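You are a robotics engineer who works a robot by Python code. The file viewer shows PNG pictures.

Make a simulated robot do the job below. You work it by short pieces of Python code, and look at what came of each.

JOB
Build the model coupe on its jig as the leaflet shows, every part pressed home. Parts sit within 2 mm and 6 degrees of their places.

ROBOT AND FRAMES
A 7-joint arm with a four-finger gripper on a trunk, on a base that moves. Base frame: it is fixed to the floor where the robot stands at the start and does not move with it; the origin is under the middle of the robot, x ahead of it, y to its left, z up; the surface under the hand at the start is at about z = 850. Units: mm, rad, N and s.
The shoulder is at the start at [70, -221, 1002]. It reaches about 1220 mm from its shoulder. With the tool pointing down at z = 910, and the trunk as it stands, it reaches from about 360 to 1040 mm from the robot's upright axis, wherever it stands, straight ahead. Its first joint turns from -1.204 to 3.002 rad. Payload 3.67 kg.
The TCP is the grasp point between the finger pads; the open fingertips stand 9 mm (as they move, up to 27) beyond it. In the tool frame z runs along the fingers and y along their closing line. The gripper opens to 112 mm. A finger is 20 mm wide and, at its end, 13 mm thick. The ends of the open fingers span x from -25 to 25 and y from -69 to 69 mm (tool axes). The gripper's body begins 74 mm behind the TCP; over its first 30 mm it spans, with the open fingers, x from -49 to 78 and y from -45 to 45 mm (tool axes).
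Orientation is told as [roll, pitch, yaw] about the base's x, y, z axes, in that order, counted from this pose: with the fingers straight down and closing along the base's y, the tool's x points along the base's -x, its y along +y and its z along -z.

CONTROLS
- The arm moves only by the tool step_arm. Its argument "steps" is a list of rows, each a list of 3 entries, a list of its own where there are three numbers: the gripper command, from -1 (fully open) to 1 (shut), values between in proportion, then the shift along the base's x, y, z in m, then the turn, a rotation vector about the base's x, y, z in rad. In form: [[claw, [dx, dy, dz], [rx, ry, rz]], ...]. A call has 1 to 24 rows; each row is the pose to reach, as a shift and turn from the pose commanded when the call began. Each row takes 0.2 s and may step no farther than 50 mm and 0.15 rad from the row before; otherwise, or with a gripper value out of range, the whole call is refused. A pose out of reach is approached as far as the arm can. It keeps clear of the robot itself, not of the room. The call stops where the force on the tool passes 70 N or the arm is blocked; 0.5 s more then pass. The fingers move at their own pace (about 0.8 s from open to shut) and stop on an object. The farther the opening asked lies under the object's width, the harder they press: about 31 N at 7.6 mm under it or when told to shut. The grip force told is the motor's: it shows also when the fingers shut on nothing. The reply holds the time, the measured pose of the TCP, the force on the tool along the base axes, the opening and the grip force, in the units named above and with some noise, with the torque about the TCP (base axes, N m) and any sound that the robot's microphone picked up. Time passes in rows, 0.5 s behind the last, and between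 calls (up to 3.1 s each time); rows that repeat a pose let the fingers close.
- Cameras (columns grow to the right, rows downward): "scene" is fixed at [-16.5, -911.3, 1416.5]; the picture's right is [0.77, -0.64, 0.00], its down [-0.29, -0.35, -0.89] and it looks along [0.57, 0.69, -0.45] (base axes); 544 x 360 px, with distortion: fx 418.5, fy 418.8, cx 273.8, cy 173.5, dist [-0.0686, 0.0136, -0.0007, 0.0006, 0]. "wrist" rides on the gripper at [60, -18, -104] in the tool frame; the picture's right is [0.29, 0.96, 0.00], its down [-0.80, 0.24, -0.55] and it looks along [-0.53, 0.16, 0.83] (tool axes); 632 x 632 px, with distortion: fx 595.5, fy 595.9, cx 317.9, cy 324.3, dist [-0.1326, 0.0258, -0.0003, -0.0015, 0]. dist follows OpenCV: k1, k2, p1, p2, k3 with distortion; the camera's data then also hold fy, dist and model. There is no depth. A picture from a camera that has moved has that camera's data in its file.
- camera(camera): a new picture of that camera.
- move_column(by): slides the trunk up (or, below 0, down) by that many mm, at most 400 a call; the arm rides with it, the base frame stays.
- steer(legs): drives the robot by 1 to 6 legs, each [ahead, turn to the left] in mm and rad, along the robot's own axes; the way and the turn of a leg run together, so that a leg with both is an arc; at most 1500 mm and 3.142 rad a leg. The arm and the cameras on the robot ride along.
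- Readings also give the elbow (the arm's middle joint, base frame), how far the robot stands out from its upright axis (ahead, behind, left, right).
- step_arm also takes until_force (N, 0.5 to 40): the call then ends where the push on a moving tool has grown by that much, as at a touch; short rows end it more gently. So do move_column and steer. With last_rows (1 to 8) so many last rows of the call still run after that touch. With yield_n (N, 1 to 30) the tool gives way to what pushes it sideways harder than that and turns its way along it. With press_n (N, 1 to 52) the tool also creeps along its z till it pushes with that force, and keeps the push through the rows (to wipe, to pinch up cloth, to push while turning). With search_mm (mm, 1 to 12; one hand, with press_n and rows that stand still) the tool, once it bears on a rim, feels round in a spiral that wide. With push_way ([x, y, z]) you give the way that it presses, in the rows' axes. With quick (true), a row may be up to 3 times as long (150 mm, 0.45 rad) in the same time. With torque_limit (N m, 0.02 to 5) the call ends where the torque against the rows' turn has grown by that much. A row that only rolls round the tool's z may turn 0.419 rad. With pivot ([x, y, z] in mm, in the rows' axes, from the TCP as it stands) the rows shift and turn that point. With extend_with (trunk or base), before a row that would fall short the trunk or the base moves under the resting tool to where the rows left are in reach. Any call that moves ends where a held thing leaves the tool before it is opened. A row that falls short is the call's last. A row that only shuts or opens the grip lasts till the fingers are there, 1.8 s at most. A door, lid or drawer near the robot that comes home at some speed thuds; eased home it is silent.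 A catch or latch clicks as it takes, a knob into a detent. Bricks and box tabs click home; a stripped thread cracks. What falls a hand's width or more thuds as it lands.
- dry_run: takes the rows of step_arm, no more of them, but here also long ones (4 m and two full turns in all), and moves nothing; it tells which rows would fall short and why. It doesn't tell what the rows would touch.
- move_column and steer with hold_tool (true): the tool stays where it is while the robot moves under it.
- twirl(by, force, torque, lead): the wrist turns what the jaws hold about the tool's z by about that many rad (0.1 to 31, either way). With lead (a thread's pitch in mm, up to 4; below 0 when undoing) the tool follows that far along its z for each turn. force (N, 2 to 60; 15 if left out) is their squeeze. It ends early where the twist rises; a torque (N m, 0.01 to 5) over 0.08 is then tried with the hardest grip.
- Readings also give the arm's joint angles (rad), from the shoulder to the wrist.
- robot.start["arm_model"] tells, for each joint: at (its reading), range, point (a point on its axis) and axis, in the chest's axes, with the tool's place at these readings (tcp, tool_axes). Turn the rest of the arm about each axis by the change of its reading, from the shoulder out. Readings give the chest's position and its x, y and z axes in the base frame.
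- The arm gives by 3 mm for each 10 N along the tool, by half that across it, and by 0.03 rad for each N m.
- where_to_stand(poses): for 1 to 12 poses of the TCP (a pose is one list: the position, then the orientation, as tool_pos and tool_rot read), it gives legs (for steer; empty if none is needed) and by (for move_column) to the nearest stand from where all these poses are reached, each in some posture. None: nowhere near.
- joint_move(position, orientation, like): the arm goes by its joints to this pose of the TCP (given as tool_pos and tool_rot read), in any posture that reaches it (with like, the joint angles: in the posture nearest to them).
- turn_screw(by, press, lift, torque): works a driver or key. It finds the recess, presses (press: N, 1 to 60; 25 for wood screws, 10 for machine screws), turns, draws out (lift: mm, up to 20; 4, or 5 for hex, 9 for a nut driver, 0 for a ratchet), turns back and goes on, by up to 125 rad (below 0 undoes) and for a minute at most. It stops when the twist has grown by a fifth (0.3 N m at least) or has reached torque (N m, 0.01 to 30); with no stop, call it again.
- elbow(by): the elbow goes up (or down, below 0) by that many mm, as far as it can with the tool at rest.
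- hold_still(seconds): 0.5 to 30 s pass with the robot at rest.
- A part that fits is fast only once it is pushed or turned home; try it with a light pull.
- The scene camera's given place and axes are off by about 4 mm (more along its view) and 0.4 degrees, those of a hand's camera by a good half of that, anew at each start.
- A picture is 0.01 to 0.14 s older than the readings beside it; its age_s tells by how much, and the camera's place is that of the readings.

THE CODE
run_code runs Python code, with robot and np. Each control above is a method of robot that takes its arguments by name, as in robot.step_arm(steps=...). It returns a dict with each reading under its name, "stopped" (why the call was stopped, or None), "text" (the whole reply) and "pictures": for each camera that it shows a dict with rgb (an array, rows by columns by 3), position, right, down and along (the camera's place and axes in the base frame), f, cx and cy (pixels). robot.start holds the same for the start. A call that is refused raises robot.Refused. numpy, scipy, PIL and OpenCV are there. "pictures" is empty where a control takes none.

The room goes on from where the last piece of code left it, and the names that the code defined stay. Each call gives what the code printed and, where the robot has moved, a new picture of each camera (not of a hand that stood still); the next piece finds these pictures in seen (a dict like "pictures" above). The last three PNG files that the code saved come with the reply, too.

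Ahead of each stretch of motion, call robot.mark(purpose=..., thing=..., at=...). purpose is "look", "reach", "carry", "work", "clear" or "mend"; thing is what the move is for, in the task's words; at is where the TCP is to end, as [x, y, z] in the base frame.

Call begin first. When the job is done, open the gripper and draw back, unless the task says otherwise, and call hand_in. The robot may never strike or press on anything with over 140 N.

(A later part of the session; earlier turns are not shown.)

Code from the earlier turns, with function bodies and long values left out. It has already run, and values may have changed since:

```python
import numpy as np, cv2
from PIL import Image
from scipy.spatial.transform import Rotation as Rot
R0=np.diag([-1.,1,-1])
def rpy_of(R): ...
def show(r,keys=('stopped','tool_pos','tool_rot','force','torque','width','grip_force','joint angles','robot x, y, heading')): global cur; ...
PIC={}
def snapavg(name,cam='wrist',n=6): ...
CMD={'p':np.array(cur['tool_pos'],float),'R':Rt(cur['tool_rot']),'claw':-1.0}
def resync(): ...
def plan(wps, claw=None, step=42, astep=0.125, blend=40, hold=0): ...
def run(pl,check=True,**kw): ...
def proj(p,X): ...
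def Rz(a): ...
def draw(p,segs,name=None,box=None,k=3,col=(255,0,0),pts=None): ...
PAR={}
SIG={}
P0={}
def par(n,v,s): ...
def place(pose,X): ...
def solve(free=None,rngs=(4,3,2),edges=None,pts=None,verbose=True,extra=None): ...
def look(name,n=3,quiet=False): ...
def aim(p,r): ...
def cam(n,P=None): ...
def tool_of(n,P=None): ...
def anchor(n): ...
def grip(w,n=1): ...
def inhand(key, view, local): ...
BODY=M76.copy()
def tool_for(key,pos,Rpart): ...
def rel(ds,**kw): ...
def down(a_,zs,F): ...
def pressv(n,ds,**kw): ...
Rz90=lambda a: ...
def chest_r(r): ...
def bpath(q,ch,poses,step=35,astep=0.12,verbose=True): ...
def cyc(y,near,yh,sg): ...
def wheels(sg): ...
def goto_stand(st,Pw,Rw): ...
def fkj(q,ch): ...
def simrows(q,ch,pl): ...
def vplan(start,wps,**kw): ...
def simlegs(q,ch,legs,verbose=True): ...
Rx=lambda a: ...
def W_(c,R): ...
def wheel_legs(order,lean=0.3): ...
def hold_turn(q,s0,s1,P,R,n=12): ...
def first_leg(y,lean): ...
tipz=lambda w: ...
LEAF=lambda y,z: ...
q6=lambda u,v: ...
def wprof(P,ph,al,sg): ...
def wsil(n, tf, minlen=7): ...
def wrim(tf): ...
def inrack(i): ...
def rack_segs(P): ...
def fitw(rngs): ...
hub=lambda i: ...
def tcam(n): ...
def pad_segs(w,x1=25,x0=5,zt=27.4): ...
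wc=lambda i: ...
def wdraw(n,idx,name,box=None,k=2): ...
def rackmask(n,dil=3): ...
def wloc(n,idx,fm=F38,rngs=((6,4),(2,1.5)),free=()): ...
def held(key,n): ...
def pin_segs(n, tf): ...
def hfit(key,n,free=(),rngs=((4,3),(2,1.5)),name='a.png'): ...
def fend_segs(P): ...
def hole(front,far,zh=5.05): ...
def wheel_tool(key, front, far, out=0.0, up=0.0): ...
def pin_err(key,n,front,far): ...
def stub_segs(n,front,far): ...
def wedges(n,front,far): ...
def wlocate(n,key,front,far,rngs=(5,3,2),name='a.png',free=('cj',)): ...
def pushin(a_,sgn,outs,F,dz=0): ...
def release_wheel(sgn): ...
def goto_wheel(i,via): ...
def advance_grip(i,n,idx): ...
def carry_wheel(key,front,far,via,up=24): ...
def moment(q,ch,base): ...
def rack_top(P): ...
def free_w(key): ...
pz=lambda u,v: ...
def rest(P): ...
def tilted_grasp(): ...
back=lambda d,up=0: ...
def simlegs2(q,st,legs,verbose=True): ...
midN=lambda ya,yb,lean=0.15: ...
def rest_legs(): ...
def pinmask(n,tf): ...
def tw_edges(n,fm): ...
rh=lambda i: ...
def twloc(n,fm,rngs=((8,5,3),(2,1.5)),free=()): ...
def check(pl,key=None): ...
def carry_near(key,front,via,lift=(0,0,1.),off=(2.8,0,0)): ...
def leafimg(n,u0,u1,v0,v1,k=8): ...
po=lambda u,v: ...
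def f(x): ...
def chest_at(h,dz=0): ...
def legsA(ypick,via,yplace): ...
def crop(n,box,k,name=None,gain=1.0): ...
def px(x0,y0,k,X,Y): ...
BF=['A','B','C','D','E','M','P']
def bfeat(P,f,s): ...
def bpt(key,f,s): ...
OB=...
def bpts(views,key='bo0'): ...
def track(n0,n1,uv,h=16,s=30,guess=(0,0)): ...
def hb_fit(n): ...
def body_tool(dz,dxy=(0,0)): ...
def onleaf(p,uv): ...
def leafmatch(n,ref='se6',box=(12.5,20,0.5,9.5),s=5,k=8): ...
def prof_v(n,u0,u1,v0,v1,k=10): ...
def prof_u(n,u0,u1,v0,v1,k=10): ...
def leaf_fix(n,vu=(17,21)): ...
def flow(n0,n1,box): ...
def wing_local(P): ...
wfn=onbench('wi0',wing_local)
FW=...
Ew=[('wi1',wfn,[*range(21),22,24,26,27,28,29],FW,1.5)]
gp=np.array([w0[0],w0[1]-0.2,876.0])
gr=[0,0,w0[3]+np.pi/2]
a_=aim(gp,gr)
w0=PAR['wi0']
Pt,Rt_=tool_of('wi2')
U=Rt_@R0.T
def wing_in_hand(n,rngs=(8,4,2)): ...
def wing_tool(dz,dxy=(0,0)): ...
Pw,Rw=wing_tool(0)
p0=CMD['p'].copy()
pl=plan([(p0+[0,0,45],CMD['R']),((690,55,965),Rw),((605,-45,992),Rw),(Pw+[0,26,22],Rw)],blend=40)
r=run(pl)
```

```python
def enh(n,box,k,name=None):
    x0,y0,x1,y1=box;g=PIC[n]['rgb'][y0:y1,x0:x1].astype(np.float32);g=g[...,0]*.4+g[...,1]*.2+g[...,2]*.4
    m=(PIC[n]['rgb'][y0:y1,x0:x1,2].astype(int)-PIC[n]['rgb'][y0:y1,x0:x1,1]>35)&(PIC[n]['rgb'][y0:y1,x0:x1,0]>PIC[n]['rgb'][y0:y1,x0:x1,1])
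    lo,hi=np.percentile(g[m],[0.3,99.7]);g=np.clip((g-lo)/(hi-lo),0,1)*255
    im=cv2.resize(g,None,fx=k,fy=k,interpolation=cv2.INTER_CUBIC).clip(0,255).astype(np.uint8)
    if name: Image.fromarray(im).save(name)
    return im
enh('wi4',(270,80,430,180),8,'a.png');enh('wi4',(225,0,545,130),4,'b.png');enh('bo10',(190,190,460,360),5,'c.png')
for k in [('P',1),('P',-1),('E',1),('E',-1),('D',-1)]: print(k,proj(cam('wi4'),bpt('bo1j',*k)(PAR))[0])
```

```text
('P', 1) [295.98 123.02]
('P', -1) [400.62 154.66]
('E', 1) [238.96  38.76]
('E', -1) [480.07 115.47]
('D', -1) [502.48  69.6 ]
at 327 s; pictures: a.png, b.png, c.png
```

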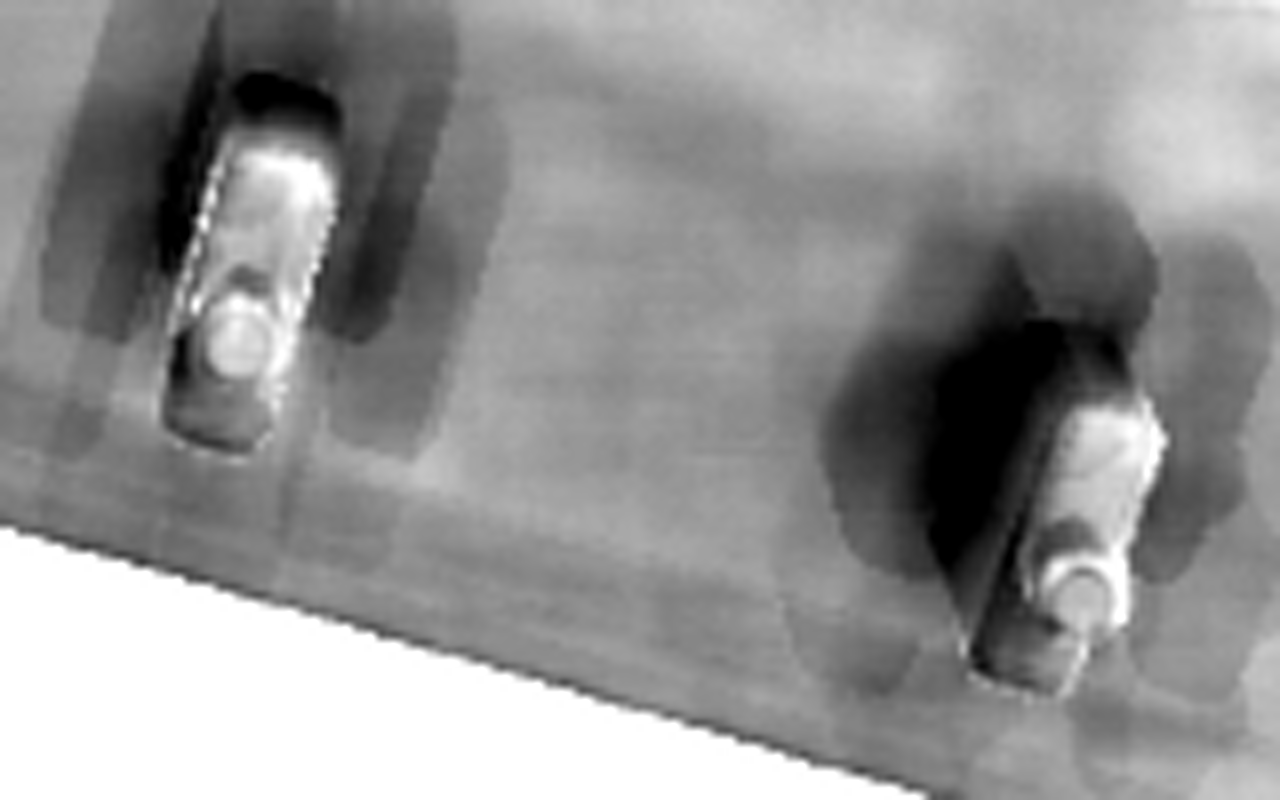

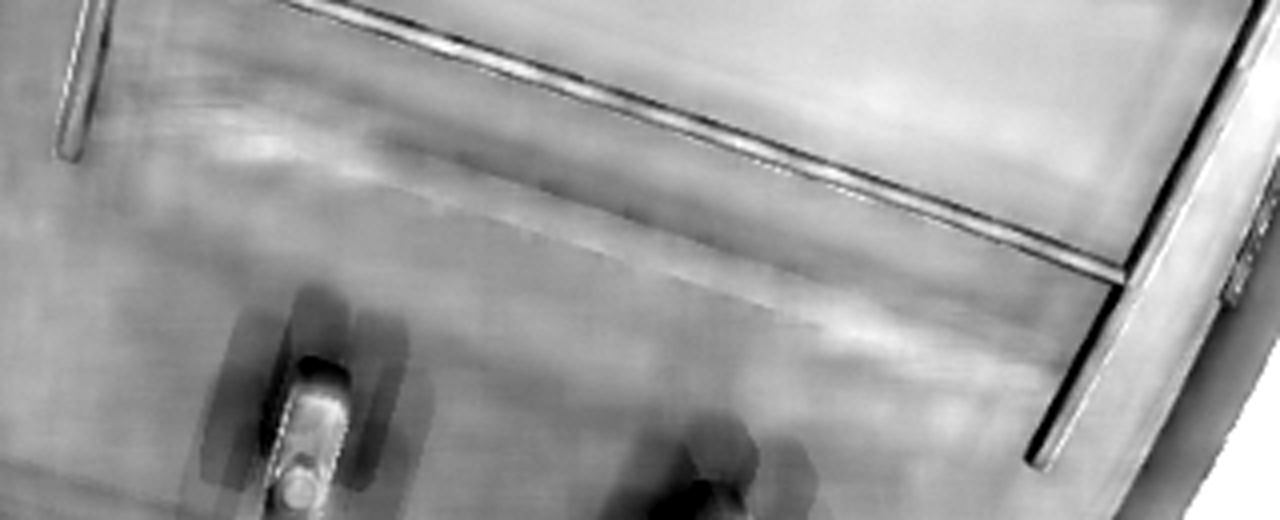

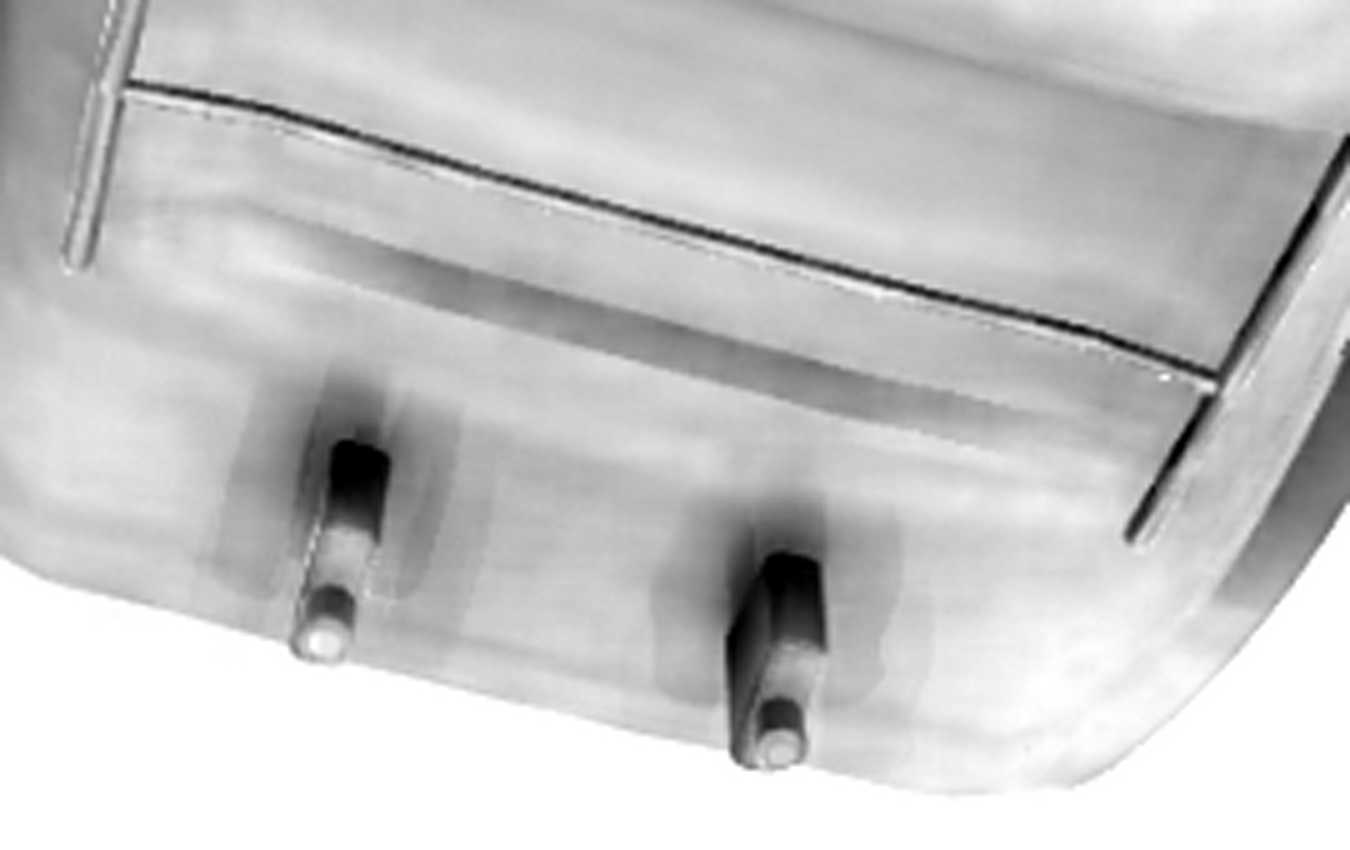

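```python
OB['wi4']={('P',1):px(270,80,8,239,343),('P',-1):px(270,80,8,1081,599),('E',1):px(225,0,4,68,160),('E',-1):px(225,0,4,1038,468),('D',-1):px(225,0,4,1131,283)}
OB['bo10'].update({k:px(190,190,5,*v) for k,v in {('P',1):(320,637),('P',-1):(780,749),('E',1):(77,269),('E',-1):(1136,542),('D',1):(114,93),('D',-1):(1223,386)}.items()})
def bsolve(views):
    solve(free=['bo0','bo1j','e_bo1','e_over1','e_bo2','e_bo10']+['e_'+v for v in views]+['b'+f for f in BF],rngs=(1,),edges=[],
      pts=bpts(['bo1','over1'])+[(n,f,uv,1.5) for n,f,uv,s in bpts(['bo2'])]+[(n,f,uv,0.35) for n,f,uv,s in bpts(['bo10']+views,'bo1j')],verbose=True,extra=lambda P:[(P['bP'][1]-P['wis'][0])/0.05])
    for v in ['bo10']+views: print(v,{k:np.round(proj(cam(v),bpt('bo1j',*k)(PAR))[0]-uv,1).tolist() for k,uv in OB[v].items()})
bsolve(['wi4']);anchor('wi4')
Pw,Rw=wing_tool(0);print(Pw,np.round(rpy_of(Rw),4).tolist())
a_=aim(Pw,Rw)
pl=plan([(a_[0]+[0,2,15],a_[1]),(a_[0]+[0,0,8],a_[1])],step=12,blend=6)
print([np.round(p_-a_[0],1).tolist() for _,p_,_ in pl])
r=run(pl)
if r:
    look('wi5',5);crop('wi5',(0,0,632,632),2,'a.png');enh('wi5',(170,0,590,220),3,'b.png')
```

```text
edges []
pts 0.48
bo0 [570.0627, 341.5782, 850.0999, 1.5009] +- [0.36, 0.437, 0.01, 0.001]
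bo1j [580.0771, -232.2707, 894.4801, -1.5706] +- [0.363, 0.411, 0.548, 0.001]
bA [41.65, 34.58, 39.86] +- [0.269, 0.202, 0.855]
bB [6.85, 31.12, 56.65] +- [0.268, 0.166, 0.676]
bC [-34.73, 29.69, 60.38] +- [0.262, 0.113, 0.609]
bD [-69.7, 31.1, 49.72] +- [0.276, 0.107, 0.569]
bE [-82.34, 31.42, 46.18] +- [0.283, 0.1, 0.565]
bM [23.78, 46.96, 38.59] +- [0.263, 0.225, 0.773]
bP [-94.87, 13.22, 57.24] +- [0.286, 0.039, 0.53]
bo10 {('P', 1): [1.0, 0.1], ('P', -1): [0.3, 0.0], ('C', 1): [-0.4, -0.4], ('C', -1): [-0.5, 0.1], ('D', 1): [0.2, -0.6], ('D', -1): [-0.1, 0.6], ('E', 1): [-0.3, -0.1], ('E', -1): [0.0, 0.5]}
wi4 {('P', 1): [-0.0, 0.2], ('P', -1): [0.2, 0.1], ('E', 1): [0.1, -0.2], ('E', -1): [-0.2, -0.2], ('D', -1): [-0.2, -0.1]}
anchor wi4 [ 579.81 -111.74  983.47] [-0.006, -0.012, 1.5703] off [-0.82 -0.77 -1.  ]
[ 580.28 -137.21  962.77] [-0.0043, -0.0116, 1.5695]
[[-0.4, 19.8, 19.3], [-0.1, 9.4, 16.8], [-0.0, 1.2, 12.1], [0.0, 0.0, 8.0]]
stopped: None; tool_pos: [581.7, -135.2, 973.1]; tool_rot: [-0.005, -0.013, 1.569]; force: [0.0, 0.0, -0.1]; torque: [0.04, 0.01, 0.03]; width: 91.0; grip_force: 30.3; joint angles: [2.323, 0.211, -0.654, 2.124, -2.138, 0.417, 0.178]; robot x, y, heading: [-2.7, 334.7, 0.172]
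  >> joints allow a turn about the tool's z of: [2.967, -3.665] | stops so far: 1
  err vs cmd [0.6  1.23 1.34] [ 4.3 -2.6  1.5] mrad
wi5 cam-implied tool [ 580.48 -135.19  970.81] [-0.0051, -0.0115, 1.5702] - cmd [-0.62  1.25 -0.95] [ 2.8 -2.8  2.7] - reading [-1.22  0.01 -2.29]
at 328 s; pictures: scene, wrist, a.png, b.png
```

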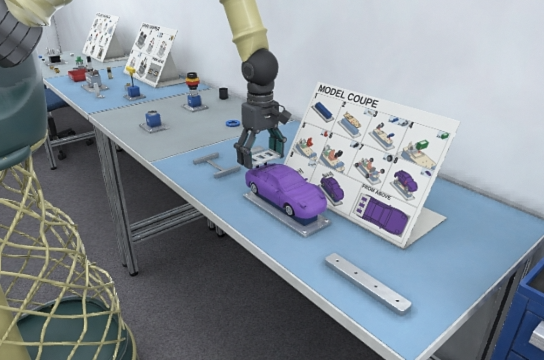

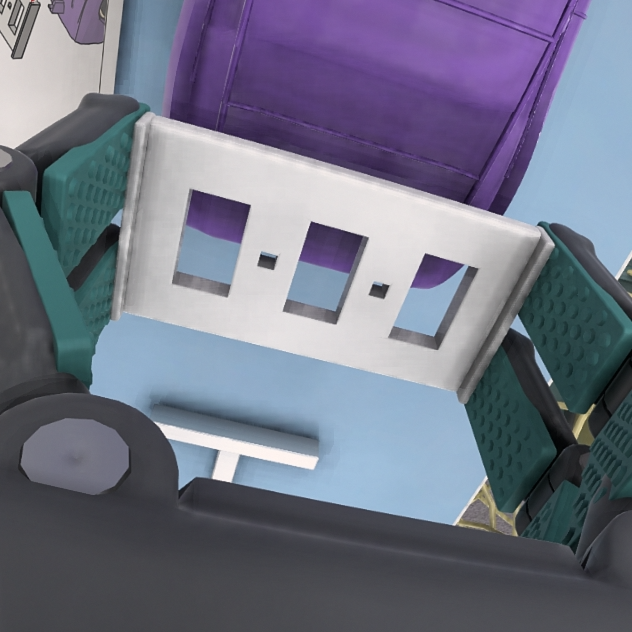

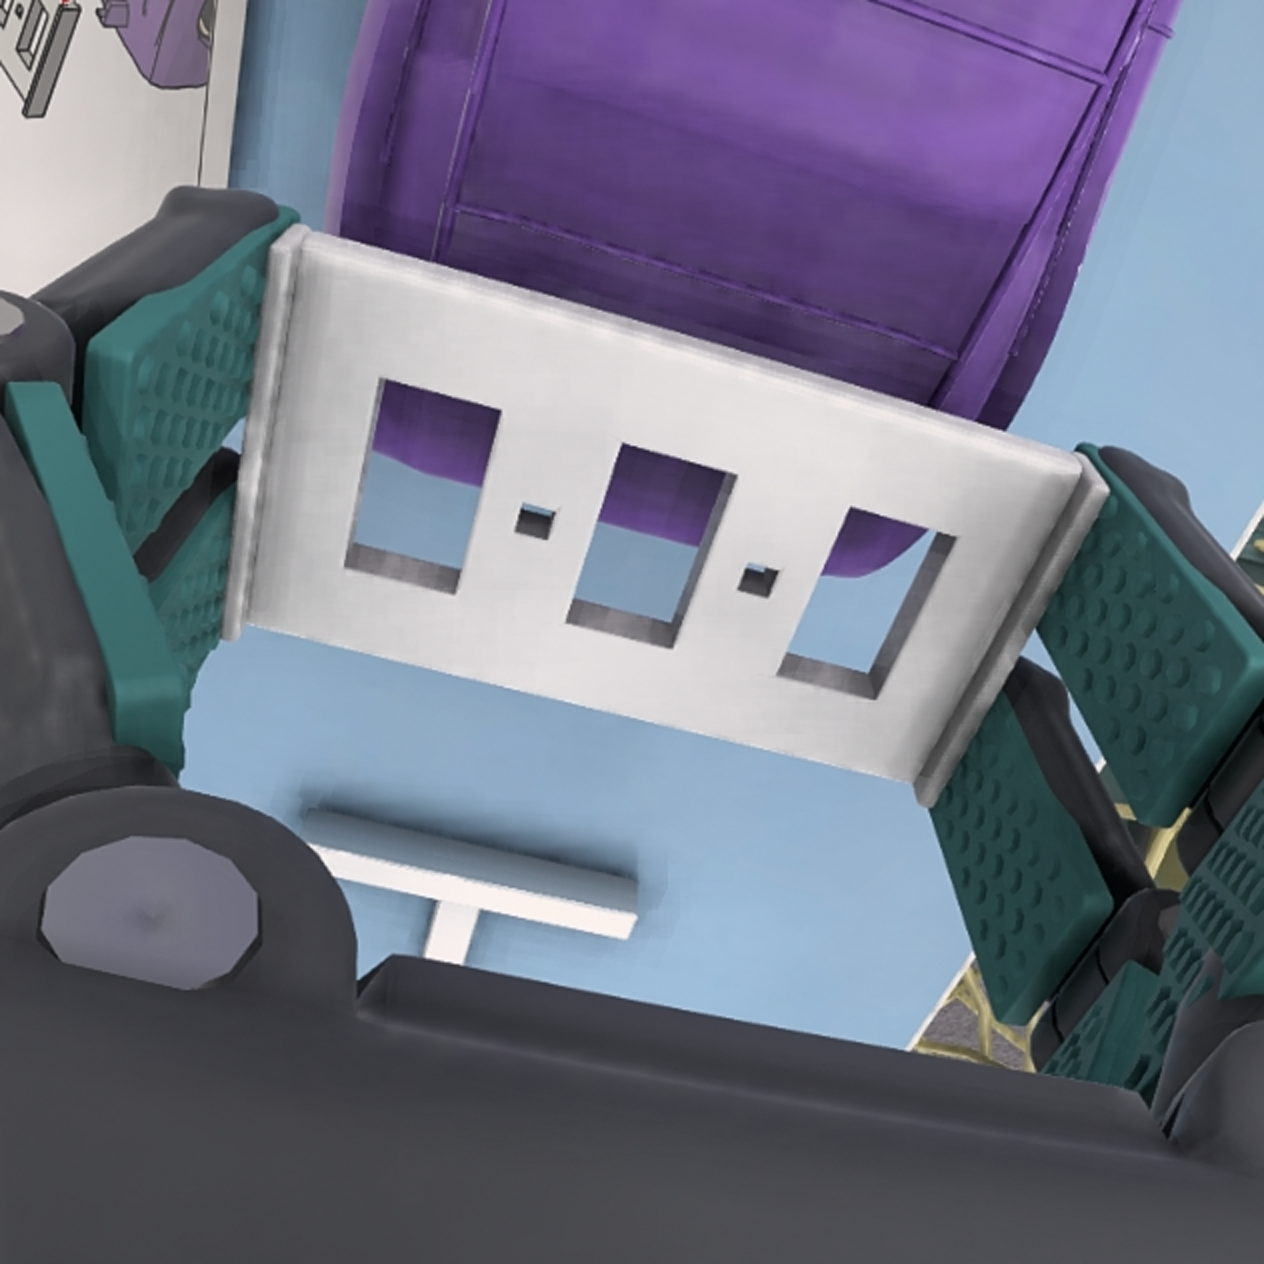

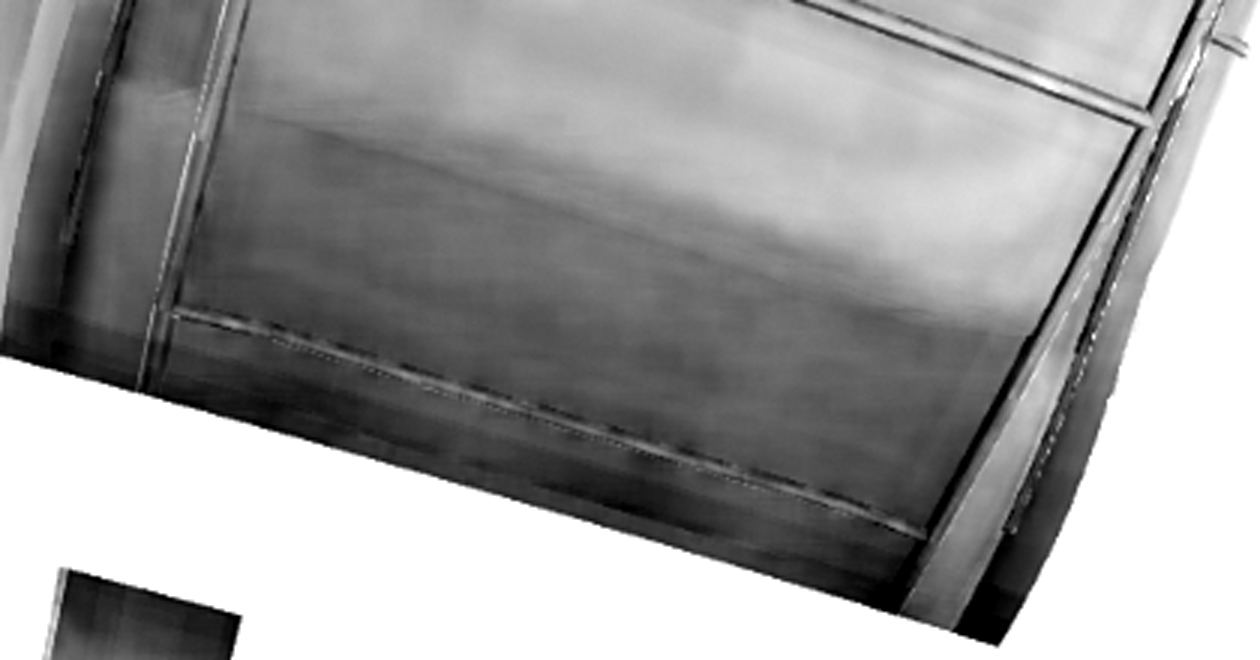

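```python
OB['wi5']={k:px(170,0,3,*v) for k,v in {('D',1):(166,312),('D',-1):(935,540),('C',-1):(1152,123)}.items()}
bsolve(['wi4','wi5']);anchor('wi5')
Pw,Rw=wing_tool(0);Pt,Rt_=tool_of('wi5');print('err',Pt-Pw,np.round(Rot.from_matrix(Rt_@Rw.T).as_rotvec()*1000,1))
def hole_err(n):
    H=inhand('h_wi',n,lambda P:[[s*P['wis'][0],P['wis'][11],-P['wis'][10]] for s in (1,-1)])(PAR);Pn=np.array([bpt('bo1j','P',s)(PAR) for s in (1,-1)]);print(n,'hole mouths - pin tips',np.round(H-Pn,2).tolist());return (H-Pn).mean(0)
hole_err('wi5')
```

```text
edges []
pts 0.49
bo0 [570.0785, 341.5181, 850.0999, 1.5009] +- [0.36, 0.437, 0.01, 0.001]
bo1j [580.3616, -231.9773, 894.7265, -1.5701] +- [0.303, 0.368, 0.524, 0.001]
bA [41.68, 34.6, 39.77] +- [0.269, 0.201, 0.854]
bB [6.86, 31.14, 56.59] +- [0.268, 0.166, 0.675]
bC [-34.92, 29.76, 59.86] +- [0.254, 0.107, 0.573]
bD [-69.62, 31.17, 49.92] +- [0.272, 0.106, 0.564]
bE [-82.28, 31.41, 46.35] +- [0.282, 0.1, 0.563]
bM [23.8, 46.99, 38.52] +- [0.263, 0.224, 0.772]
bP [-94.81, 13.22, 57.37] +- [0.285, 0.039, 0.528]
bo10 {('P', 1): [1.1, 0.1], ('P', -1): [0.4, 0.0], ('C', 1): [-0.5, -0.3], ('C', -1): [-1.0, 0.1], ('D', 1): [-0.0, -0.8], ('D', -1): [0.4, 0.7], ('E', 1): [-0.3, -0.2], ('E', -1): [0.2, 0.5]}
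wi4 {('P', 1): [-0.1, 0.3], ('P', -1): [0.1, 0.1], ('E', 1): [0.1, -0.1], ('E', -1): [-0.3, -0.2], ('D', -1): [0.1, -0.1]}
wi5 {('D', 1): [0.4, -0.1], ('D', -1): [-0.8, 0.3], ('C', -1): [0.4, -0.2]}
anchor wi5 [ 580.8  -135.84  971.83] [-0.0046, -0.0117, 1.5687] off [-0.3   0.59  0.06]
err [0.28 1.13 8.68] [ 0.1 -0.3 -1.3]
wi5 hole mouths - pin tips [[0.27, 1.11, 4.64], [0.3, 1.15, 4.63]]
at 328 s; pictures: none, as the robot has not moved
```

```python
r=rel([[-0.2,-0.9,-1.8],[-0.2,-0.9,-3.2]])
look('wi6',5)
def follow(n0,n1,keys,h=14):
    OB[n1]={}
    for k in keys:
        g=np.round(proj(cam(n1),bpt('bo1j',*k)(PAR))[0]-proj(cam(n0),bpt('bo1j',*k)(PAR))[0])
        u2,sc=track(n0,n1,OB[n0][k],h=h,s=9,guess=g);OB[n1][k]=u2;print(k,u2,round(sc,2))
follow('wi5','wi6',list(OB['wi5']),h=7)
solve(free=['e_wi6'],rngs=(1,),edges=[],pts=[('wi6',bpt('bo1j',*k),uv+proj(cam('wi5'),bpt('bo1j',*k)(PAR))[0]-OB['wi5'][k],0.3) for k,uv in OB['wi6'].items()],verbose=2)
e_=hole_err('wi6');anchor('wi6')
draw(cam('wi6'),[], 'a.png',(170,0,590,260),3,pts=[bpt('bo1j',*k)(PAR) for k in OB['wi6']])
```

```text
stopped: None; tool_pos: [581.4, -136.9, 968.3]; tool_rot: [-0.005, -0.013, 1.569]; force: [0.1, -0.6, -0.1]; torque: [0.0, 0.03, -0.06]; width: 91.0; grip_force: 30.8; joint angles: [2.318, 0.218, -0.651, 2.121, -2.135, 0.412, 0.171]; robot x, y, heading: [-2.7, 334.7, 0.172]
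  >> joints allow a turn about the tool's z of: [2.967, -3.665] | stops so far: 1
wi6 cam-implied tool [ 581.8  -135.63  967.2 ] [-0.0051, -0.013, 1.5697] - cmd [ 0.9   1.71 -1.36] [ 4.3 -2.7  2.2] - reading [ 0.4   1.27 -1.1 ]
('D', 1) [222.   111.88] 0.4
('D', -1) [484.41 189.13] 0.97
('C', -1) [558.73  49.09] 0.87
edges []
pts [('wi6', [0.2, 0.1]), ('wi6', [-0.5, 0.2]), ('wi6', [0.2, -0.3])]
e_wi6 [0.57, -0.07, 0.02, 0.15, -0.34, -0.03] +- [0.164, 0.155, 0.142, 1.109, 1.079, 0.877]
wi6 hole mouths - pin tips [[0.39, 0.2, 0.79], [0.42, 0.21, 0.78]]
anchor wi6 [ 580.92 -136.78  967.97] [-0.0047, -0.013, 1.5695] off [ 0.02  0.55 -0.59]
at 329 s; pictures: scene, wrist, a.png
```

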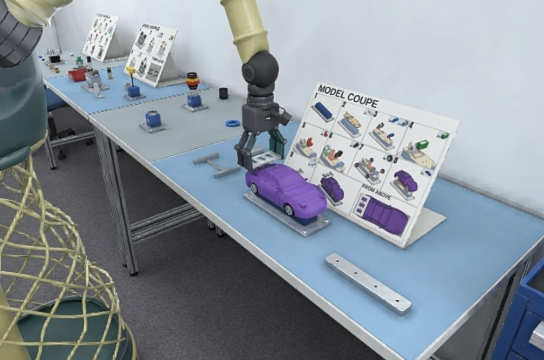

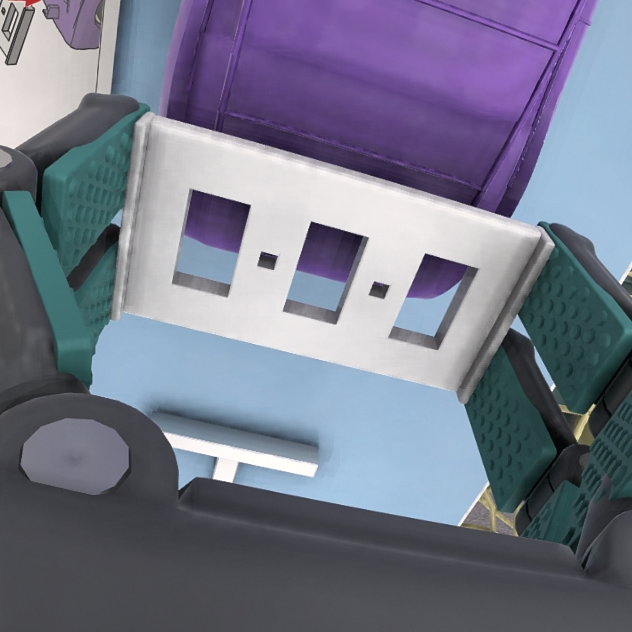

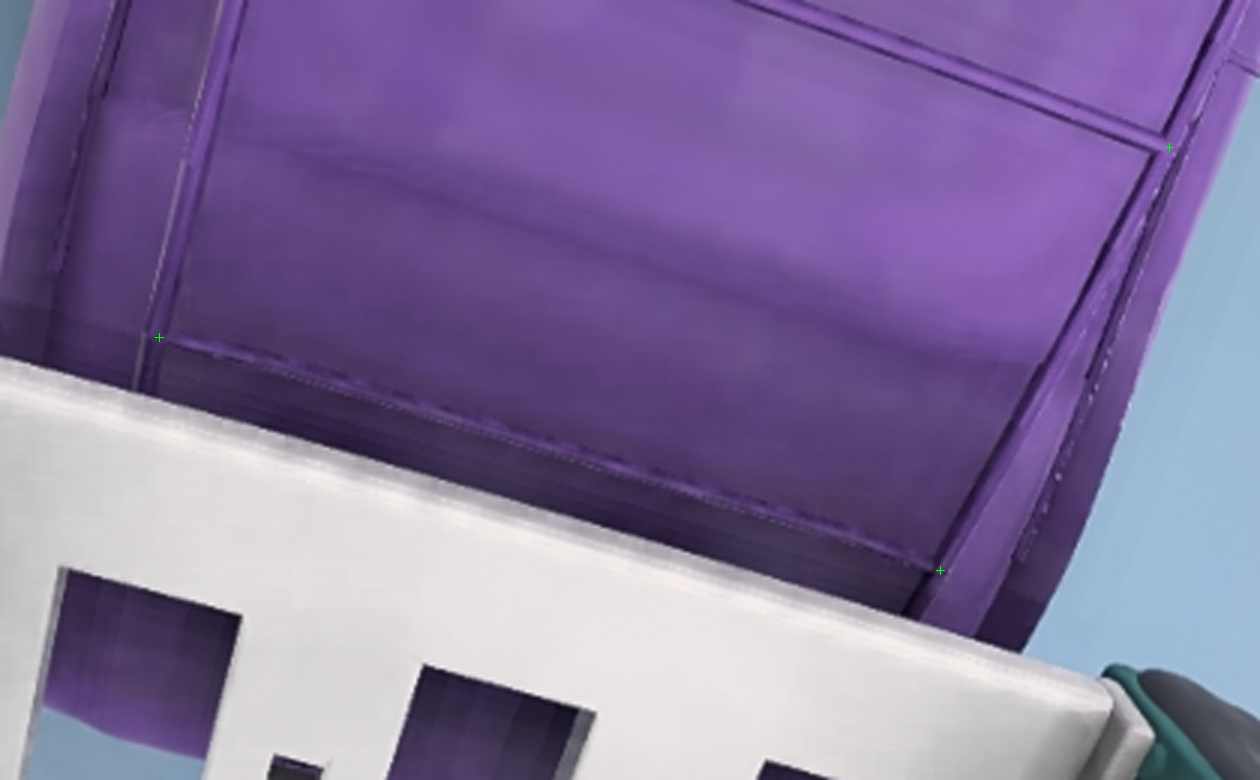

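```python
a_=(CMD['p']+[-0.3,-0.15,0],CMD['R'].copy())
r=down(a_,[-1.5,-3,-4.5,-6,-7.5,-9],6)
look('wi7',5);crop('wi7',(230,230,420,320),6,'a.png')
follow('wi6','wi7',[('D',-1),('C',-1)],h=7)
solve(free=['e_wi7'],rngs=(1,),edges=[],pts=[('wi7',bpt('bo1j',*k),uv+proj(cam('wi5'),bpt('bo1j',*k)(PAR))[0]-OB['wi5'][k],0.3) for k,uv in OB['wi7'].items()],verbose=2)
wing_in_hand('wi7',(3,2));e_=hole_err('wi7')
```

```text
stopped: stopped in row 6: the force on the tool changed by as much as was asked; the commanded pose now lies on the row's line, as far along as the tool got; tool_pos: [579.9, -136.9, 963.0]; tool_rot: [0.0, -0.005, 1.569]; force: [-2.7, -1.7, 0.7]; torque: [-0.04, 0.07, 0.03]; width: 91.0; grip_force: 30.8; joint angles: [2.307, 0.218, -0.648, 2.117, -2.129, 0.408, 0.173]; robot x, y, heading: [-2.7, 334.7, 0.172]
  >> joints allow a turn about the tool's z of: [2.967, -3.665] | heard: snap | stops so far: 1 | stopped in row 6: the force on the tool changed by as much as was asked; the commanded pose now lies on the row's line, as far along as the tool got
wi7 cam-implied tool [ 581.13 -136.52  961.74] [-0.0016, -0.0077, 1.5665] - cmd [ 0.53  0.96 -1.86] [-1.   0.8 -1. ] - reading [ 1.23  0.38 -1.26]
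('D', -1) [491.52 189.12] 0.97
('C', -1) [565.26  53.28] 0.82
edges []
pts [('wi7', [-0.9, 2.0]), ('wi7', [0.7, -1.6])]
e_wi7 [-2.5, 2.15, -5.16, 2.29, 1.36, -0.05] +- [0.188, 0.194, 0.269, 1.117, 1.104, 1.138]
edges [('wi7', 435, 0.07)]
h_wi [-0.42, 0.26, -8.99, -0.01, 0.0, -1.57] +- [0.048, 0.018, 0.091, 0.002, 0.003, 0.002]
[-0.4192, 0.258, -8.9943, -0.0128, 0.0039, -1.5694]
wi7 hole mouths - pin tips [[2.43, 0.03, 1.14], [2.46, 0.12, 1.21]]
at 331 s; pictures: scene, wrist, a.png
```

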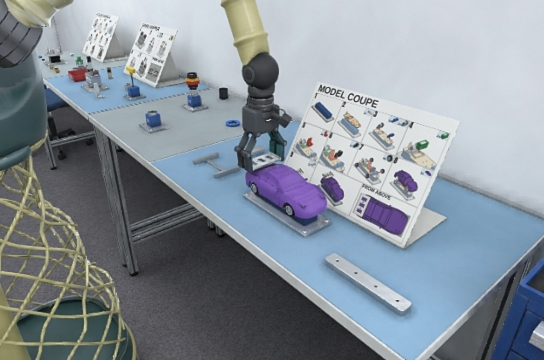

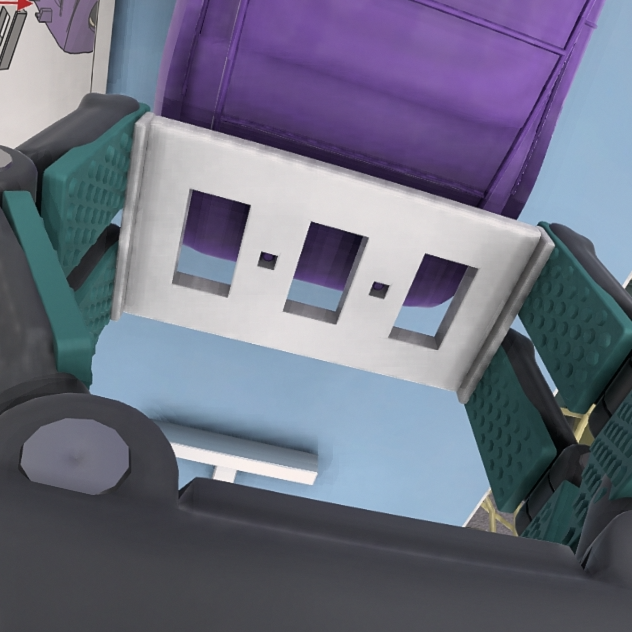

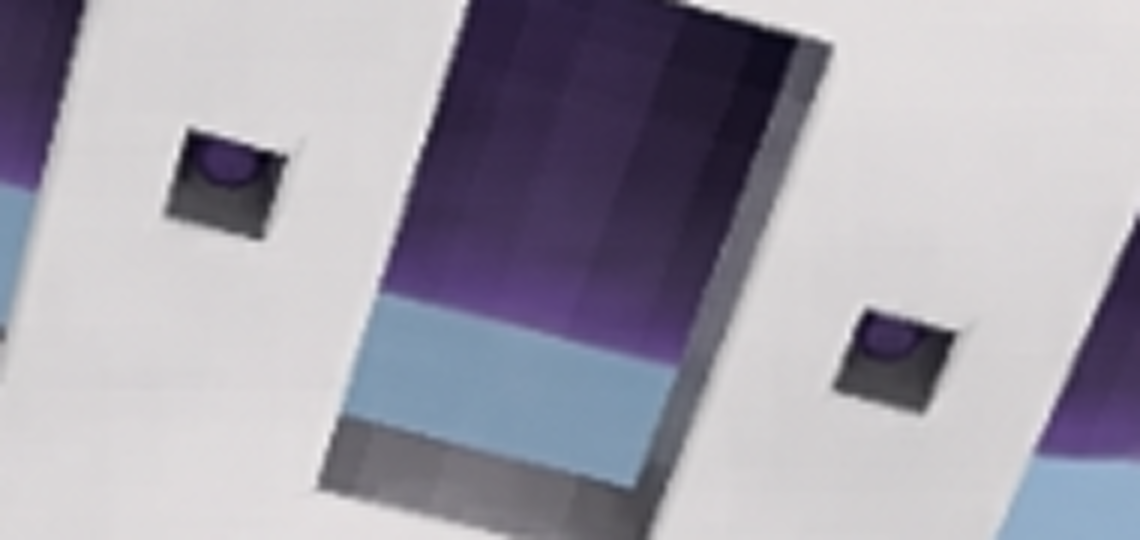

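```python
robot.mark(purpose='work',thing='wing',at=[580.4,-137,962.5])
r=pressv(12,[[-0.5,-0.3,0]]*4)
look('wi8',4);snapavg('s14','scene',12)
Image.fromarray(np.vstack([crop(n,(230,230,420,320),6) for n in ('wi7','wi8')])).save('a.png')
```

```text
stopped: None; tool_pos: [579.8, -136.9, 962.9]; tool_rot: [-0.002, -0.005, 1.567]; force: [-2.2, -1.1, 12.2]; torque: [-0.04, 0.1, 0.0]; width: 91.0; grip_force: 31.2; joint angles: [2.306, 0.22, -0.648, 2.115, -2.128, 0.407, 0.171]; robot x, y, heading: [-2.8, 334.7, 0.172]
  >> mean force: [-1.62, -1.2, 10.23] | joints allow a turn about the tool's z of: [2.967, -3.665] | stops so far: 1
wi8 cam-implied tool [ 581.04 -136.42  961.56] [-0.0027, -0.0067, 1.5665] - cmd [ 0.94  1.36 -3.2 ] [-1.9 -0.3 -1. ] - reading [ 1.24  0.48 -1.34]
pos spread [0. 0. 0.]
at 332 s; pictures: scene, wrist, a.png
```

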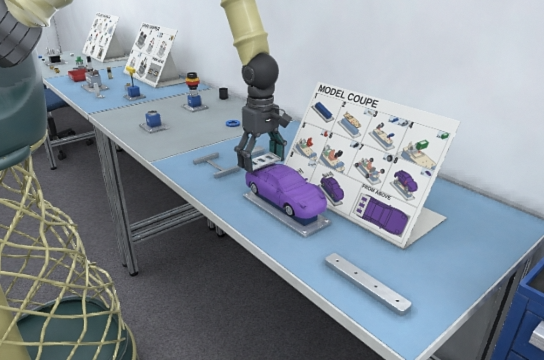

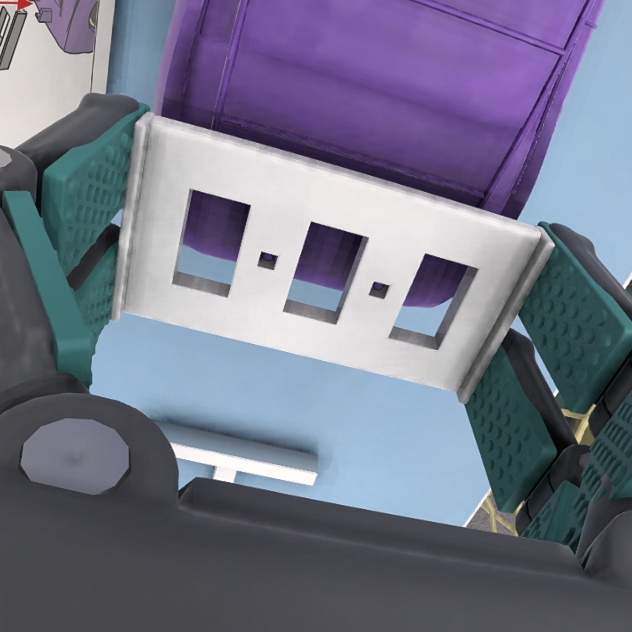

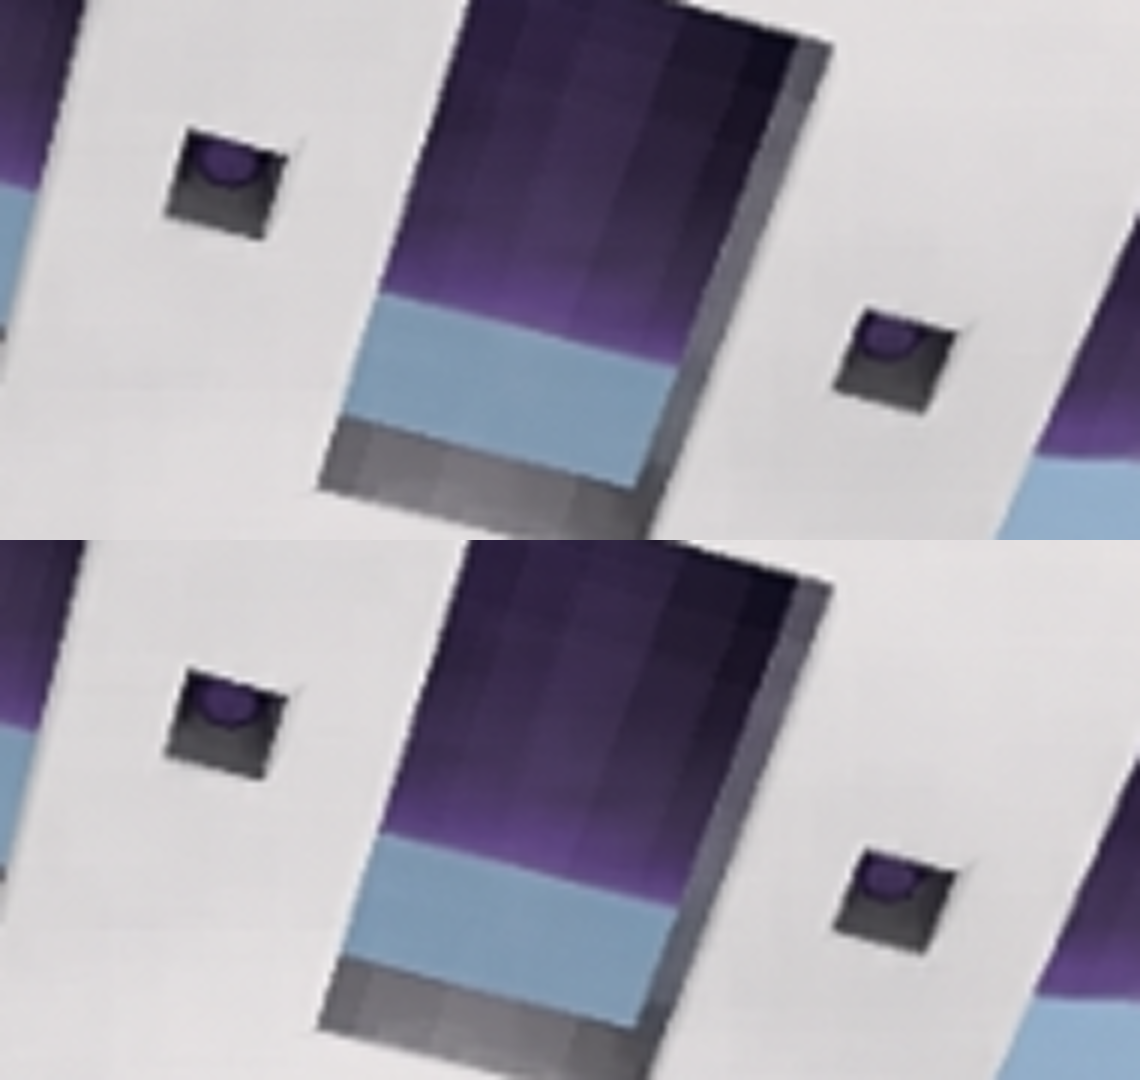

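```python
r=rel([[0,0,3],[0,0,5],[0,0,5.6],[0,0,6.0],[0,0,6.0],[0,0,6.0]])
look('wi9',4);snapavg('s15','scene',12)
Image.fromarray(np.vstack([crop(n,(230,230,420,320),6) for n in ('wi8','wi9')])).save('a.png')
for nm,bx in (('tail',(243,170,252,182)),('nose',(315,205,330,218)),('jig',(300,228,310,238))): print(nm,np.round(flow('s14','s15',bx),2))
print('seam vs hand',flow('wi8','wi9',(535,30,575,65)),'wing vs hand',flow('wi8','wi9',(255,248,282,275)),'bench vs hand',flow('wi8','wi9',(295,455,330,488)))
```

```text
stopped: None; tool_pos: [579.9, -137.0, 963.3]; tool_rot: [0.0, -0.007, 1.567]; force: [-0.2, -3.0, -3.3]; torque: [-0.03, 0.09, 0.04]; width: 91.0; grip_force: 31.0; joint angles: [2.307, 0.216, -0.649, 2.117, -2.128, 0.412, 0.171]; robot x, y, heading: [-2.7, 334.7, 0.172]
  >> mean force: [-1.14, -2.71, -3.51] | joints allow a turn about the tool's z of: [2.967, -3.665] | stops so far: 1
wi9 cam-implied tool [ 581.14 -136.6   962.02] [-0.0008, -0.0088, 1.5667] - cmd [ 1.04  1.18 -8.74] [ 0.2  1.5 -0.8] - reading [ 1.24  0.4  -1.28]
pos spread [0. 0. 0.]
tail [ 0.03 -0.29]
nose [ 0.04 -0.  ]
jig [-0.01 -0.02]
seam vs hand [-0.16 -0.12] wing vs hand [-0.03 -0.08] bench vs hand [-0.13 -1.34]
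at 333 s; pictures: scene, wrist, a.png
```

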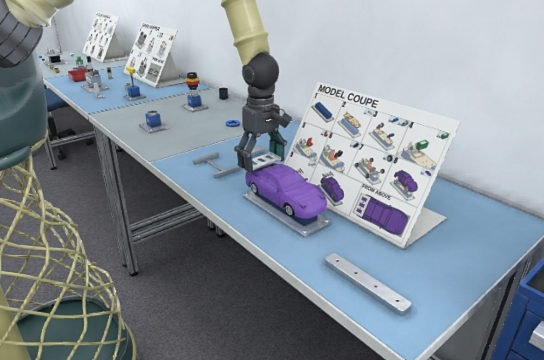

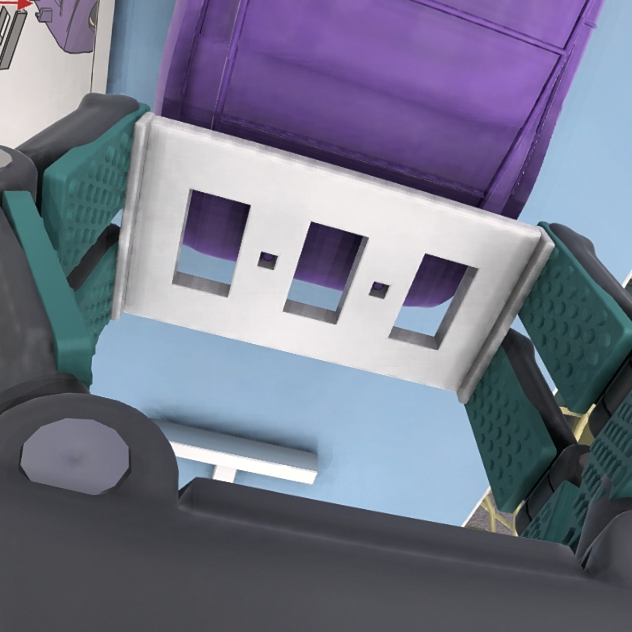

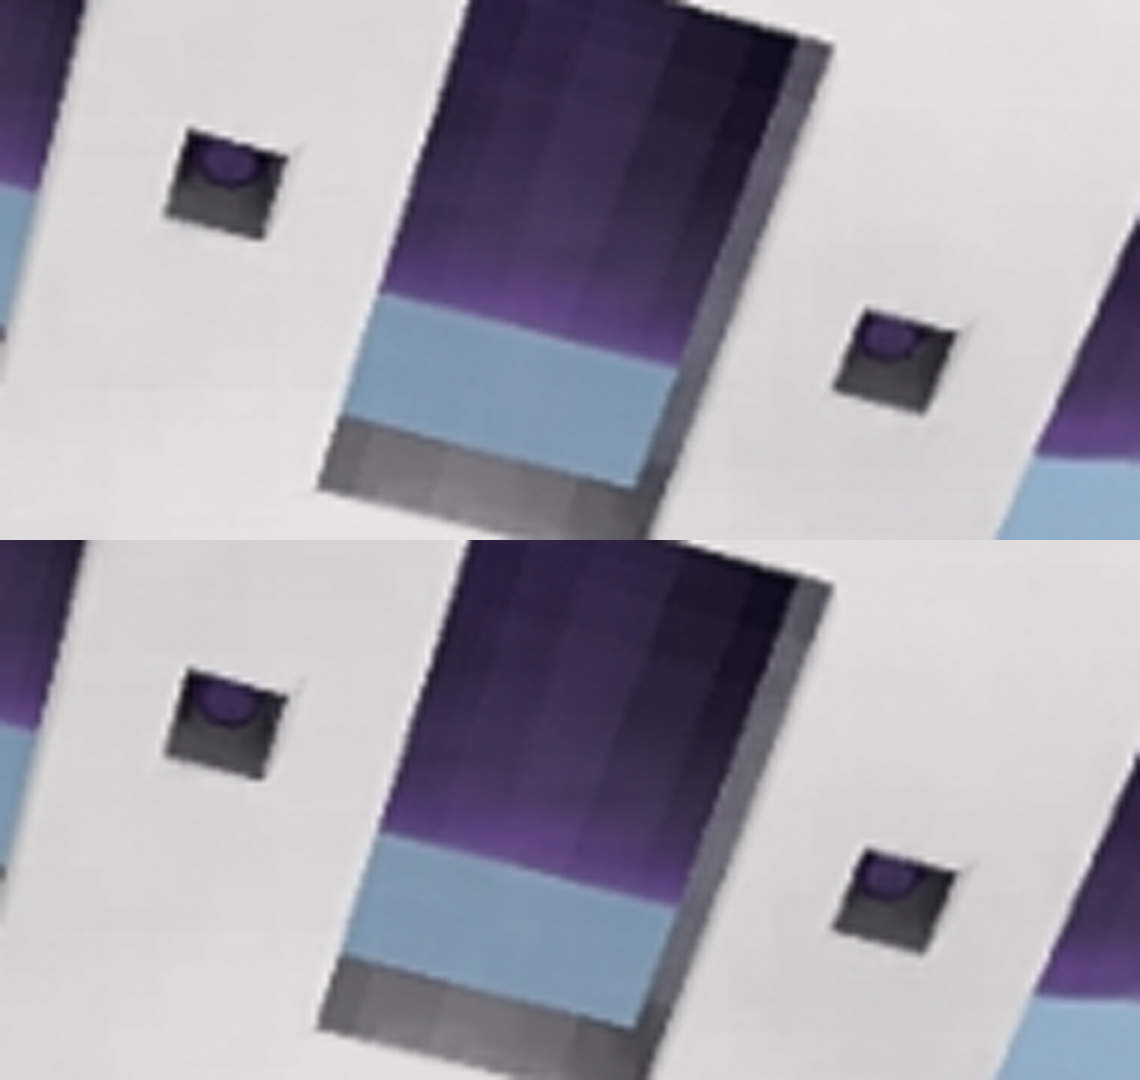

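```python
robot.mark(purpose='clear',thing='wing',at=[560,-175,1080])
c0=CMD['claw'];d=[-0.0002,-0.0005,-0.0022]
r=robot.step_arm(steps=[[c0,d,[0,0,0]],[c0,d,[0,0,0]]]);show(r)
r=grip(111);resync()
if r['width']>105:
    pl=plan([(CMD['p']+[0,0,45],CMD['R']),((560,-175,1080),CMD['R'])],claw=-1,blend=25)
    r=run(pl)
    look('fin1',5);snapavg('s16','scene',14)
    crop('fin1',(0,0,632,632),2,'a.png');crop('s16',(225,145,345,245),10,'b.png');crop('s16',(0,0,544,360),2,'c.png')
```

```text
stopped: None; tool_pos: [579.6, -136.9, 963.0]; tool_rot: [-0.002, -0.007, 1.57]; force: [0.2, -1.1, 0.2]; torque: [-0.05, 0.05, 0.0]; width: 91.0; grip_force: 30.9; joint angles: [2.309, 0.22, -0.648, 2.119, -2.124, 0.405, 0.166]; robot x, y, heading: [-2.7, 334.7, 0.172]
  >> joints allow a turn about the tool's z of: [2.967, -3.665] | stops so far: 1
stopped: None; tool_pos: [580.6, -136.0, 962.0]; tool_rot: [-0.002, -0.007, 1.57]; force: [-0.6, -0.9, 0.4]; torque: [0.03, 0.01, -0.02]; width: 111.2; grip_force: 0.1; joint angles: [2.307, 0.22, -0.646, 2.117, -2.124, 0.407, 0.166]; robot x, y, heading: [-2.7, 334.7, 0.172]
  >> mean force: [-0.18, -0.05, 0.1] | joints allow a turn about the tool's z of: [2.967, -3.665] | stops so far: 1
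stopped: None; tool_pos: [560.8, -177.1, 1079.2]; tool_rot: [-0.002, -0.008, 1.567]; force: [0.3, -0.8, 1.2]; torque: [0.03, 0.02, -0.02]; width: 111.2; grip_force: 0.1; joint angles: [2.436, 0.103, -0.855, 2.142, -2.274, 0.621, 0.222]; robot x, y, heading: [-2.7, 334.7, 0.172]
  >> joints allow a turn about the tool's z of: [3.142, -3.665] | stops so far: 1
  err vs cmd [ 0.8 -2.1 -0.8] [ 1. -0. -3.] mrad
fin1 cam-implied tool [ 561.3  -177.23 1077.15] [-0.002, -0.008, 1.5694] - cmd [ 1.3  -2.23 -2.85] [ 1.  -0.  -0.6] - reading [ 0.5  -0.13 -2.05]
pos spread [0. 0. 0.]
at 336 s; pictures: scene, wrist, a.png, b.png, c.png
```

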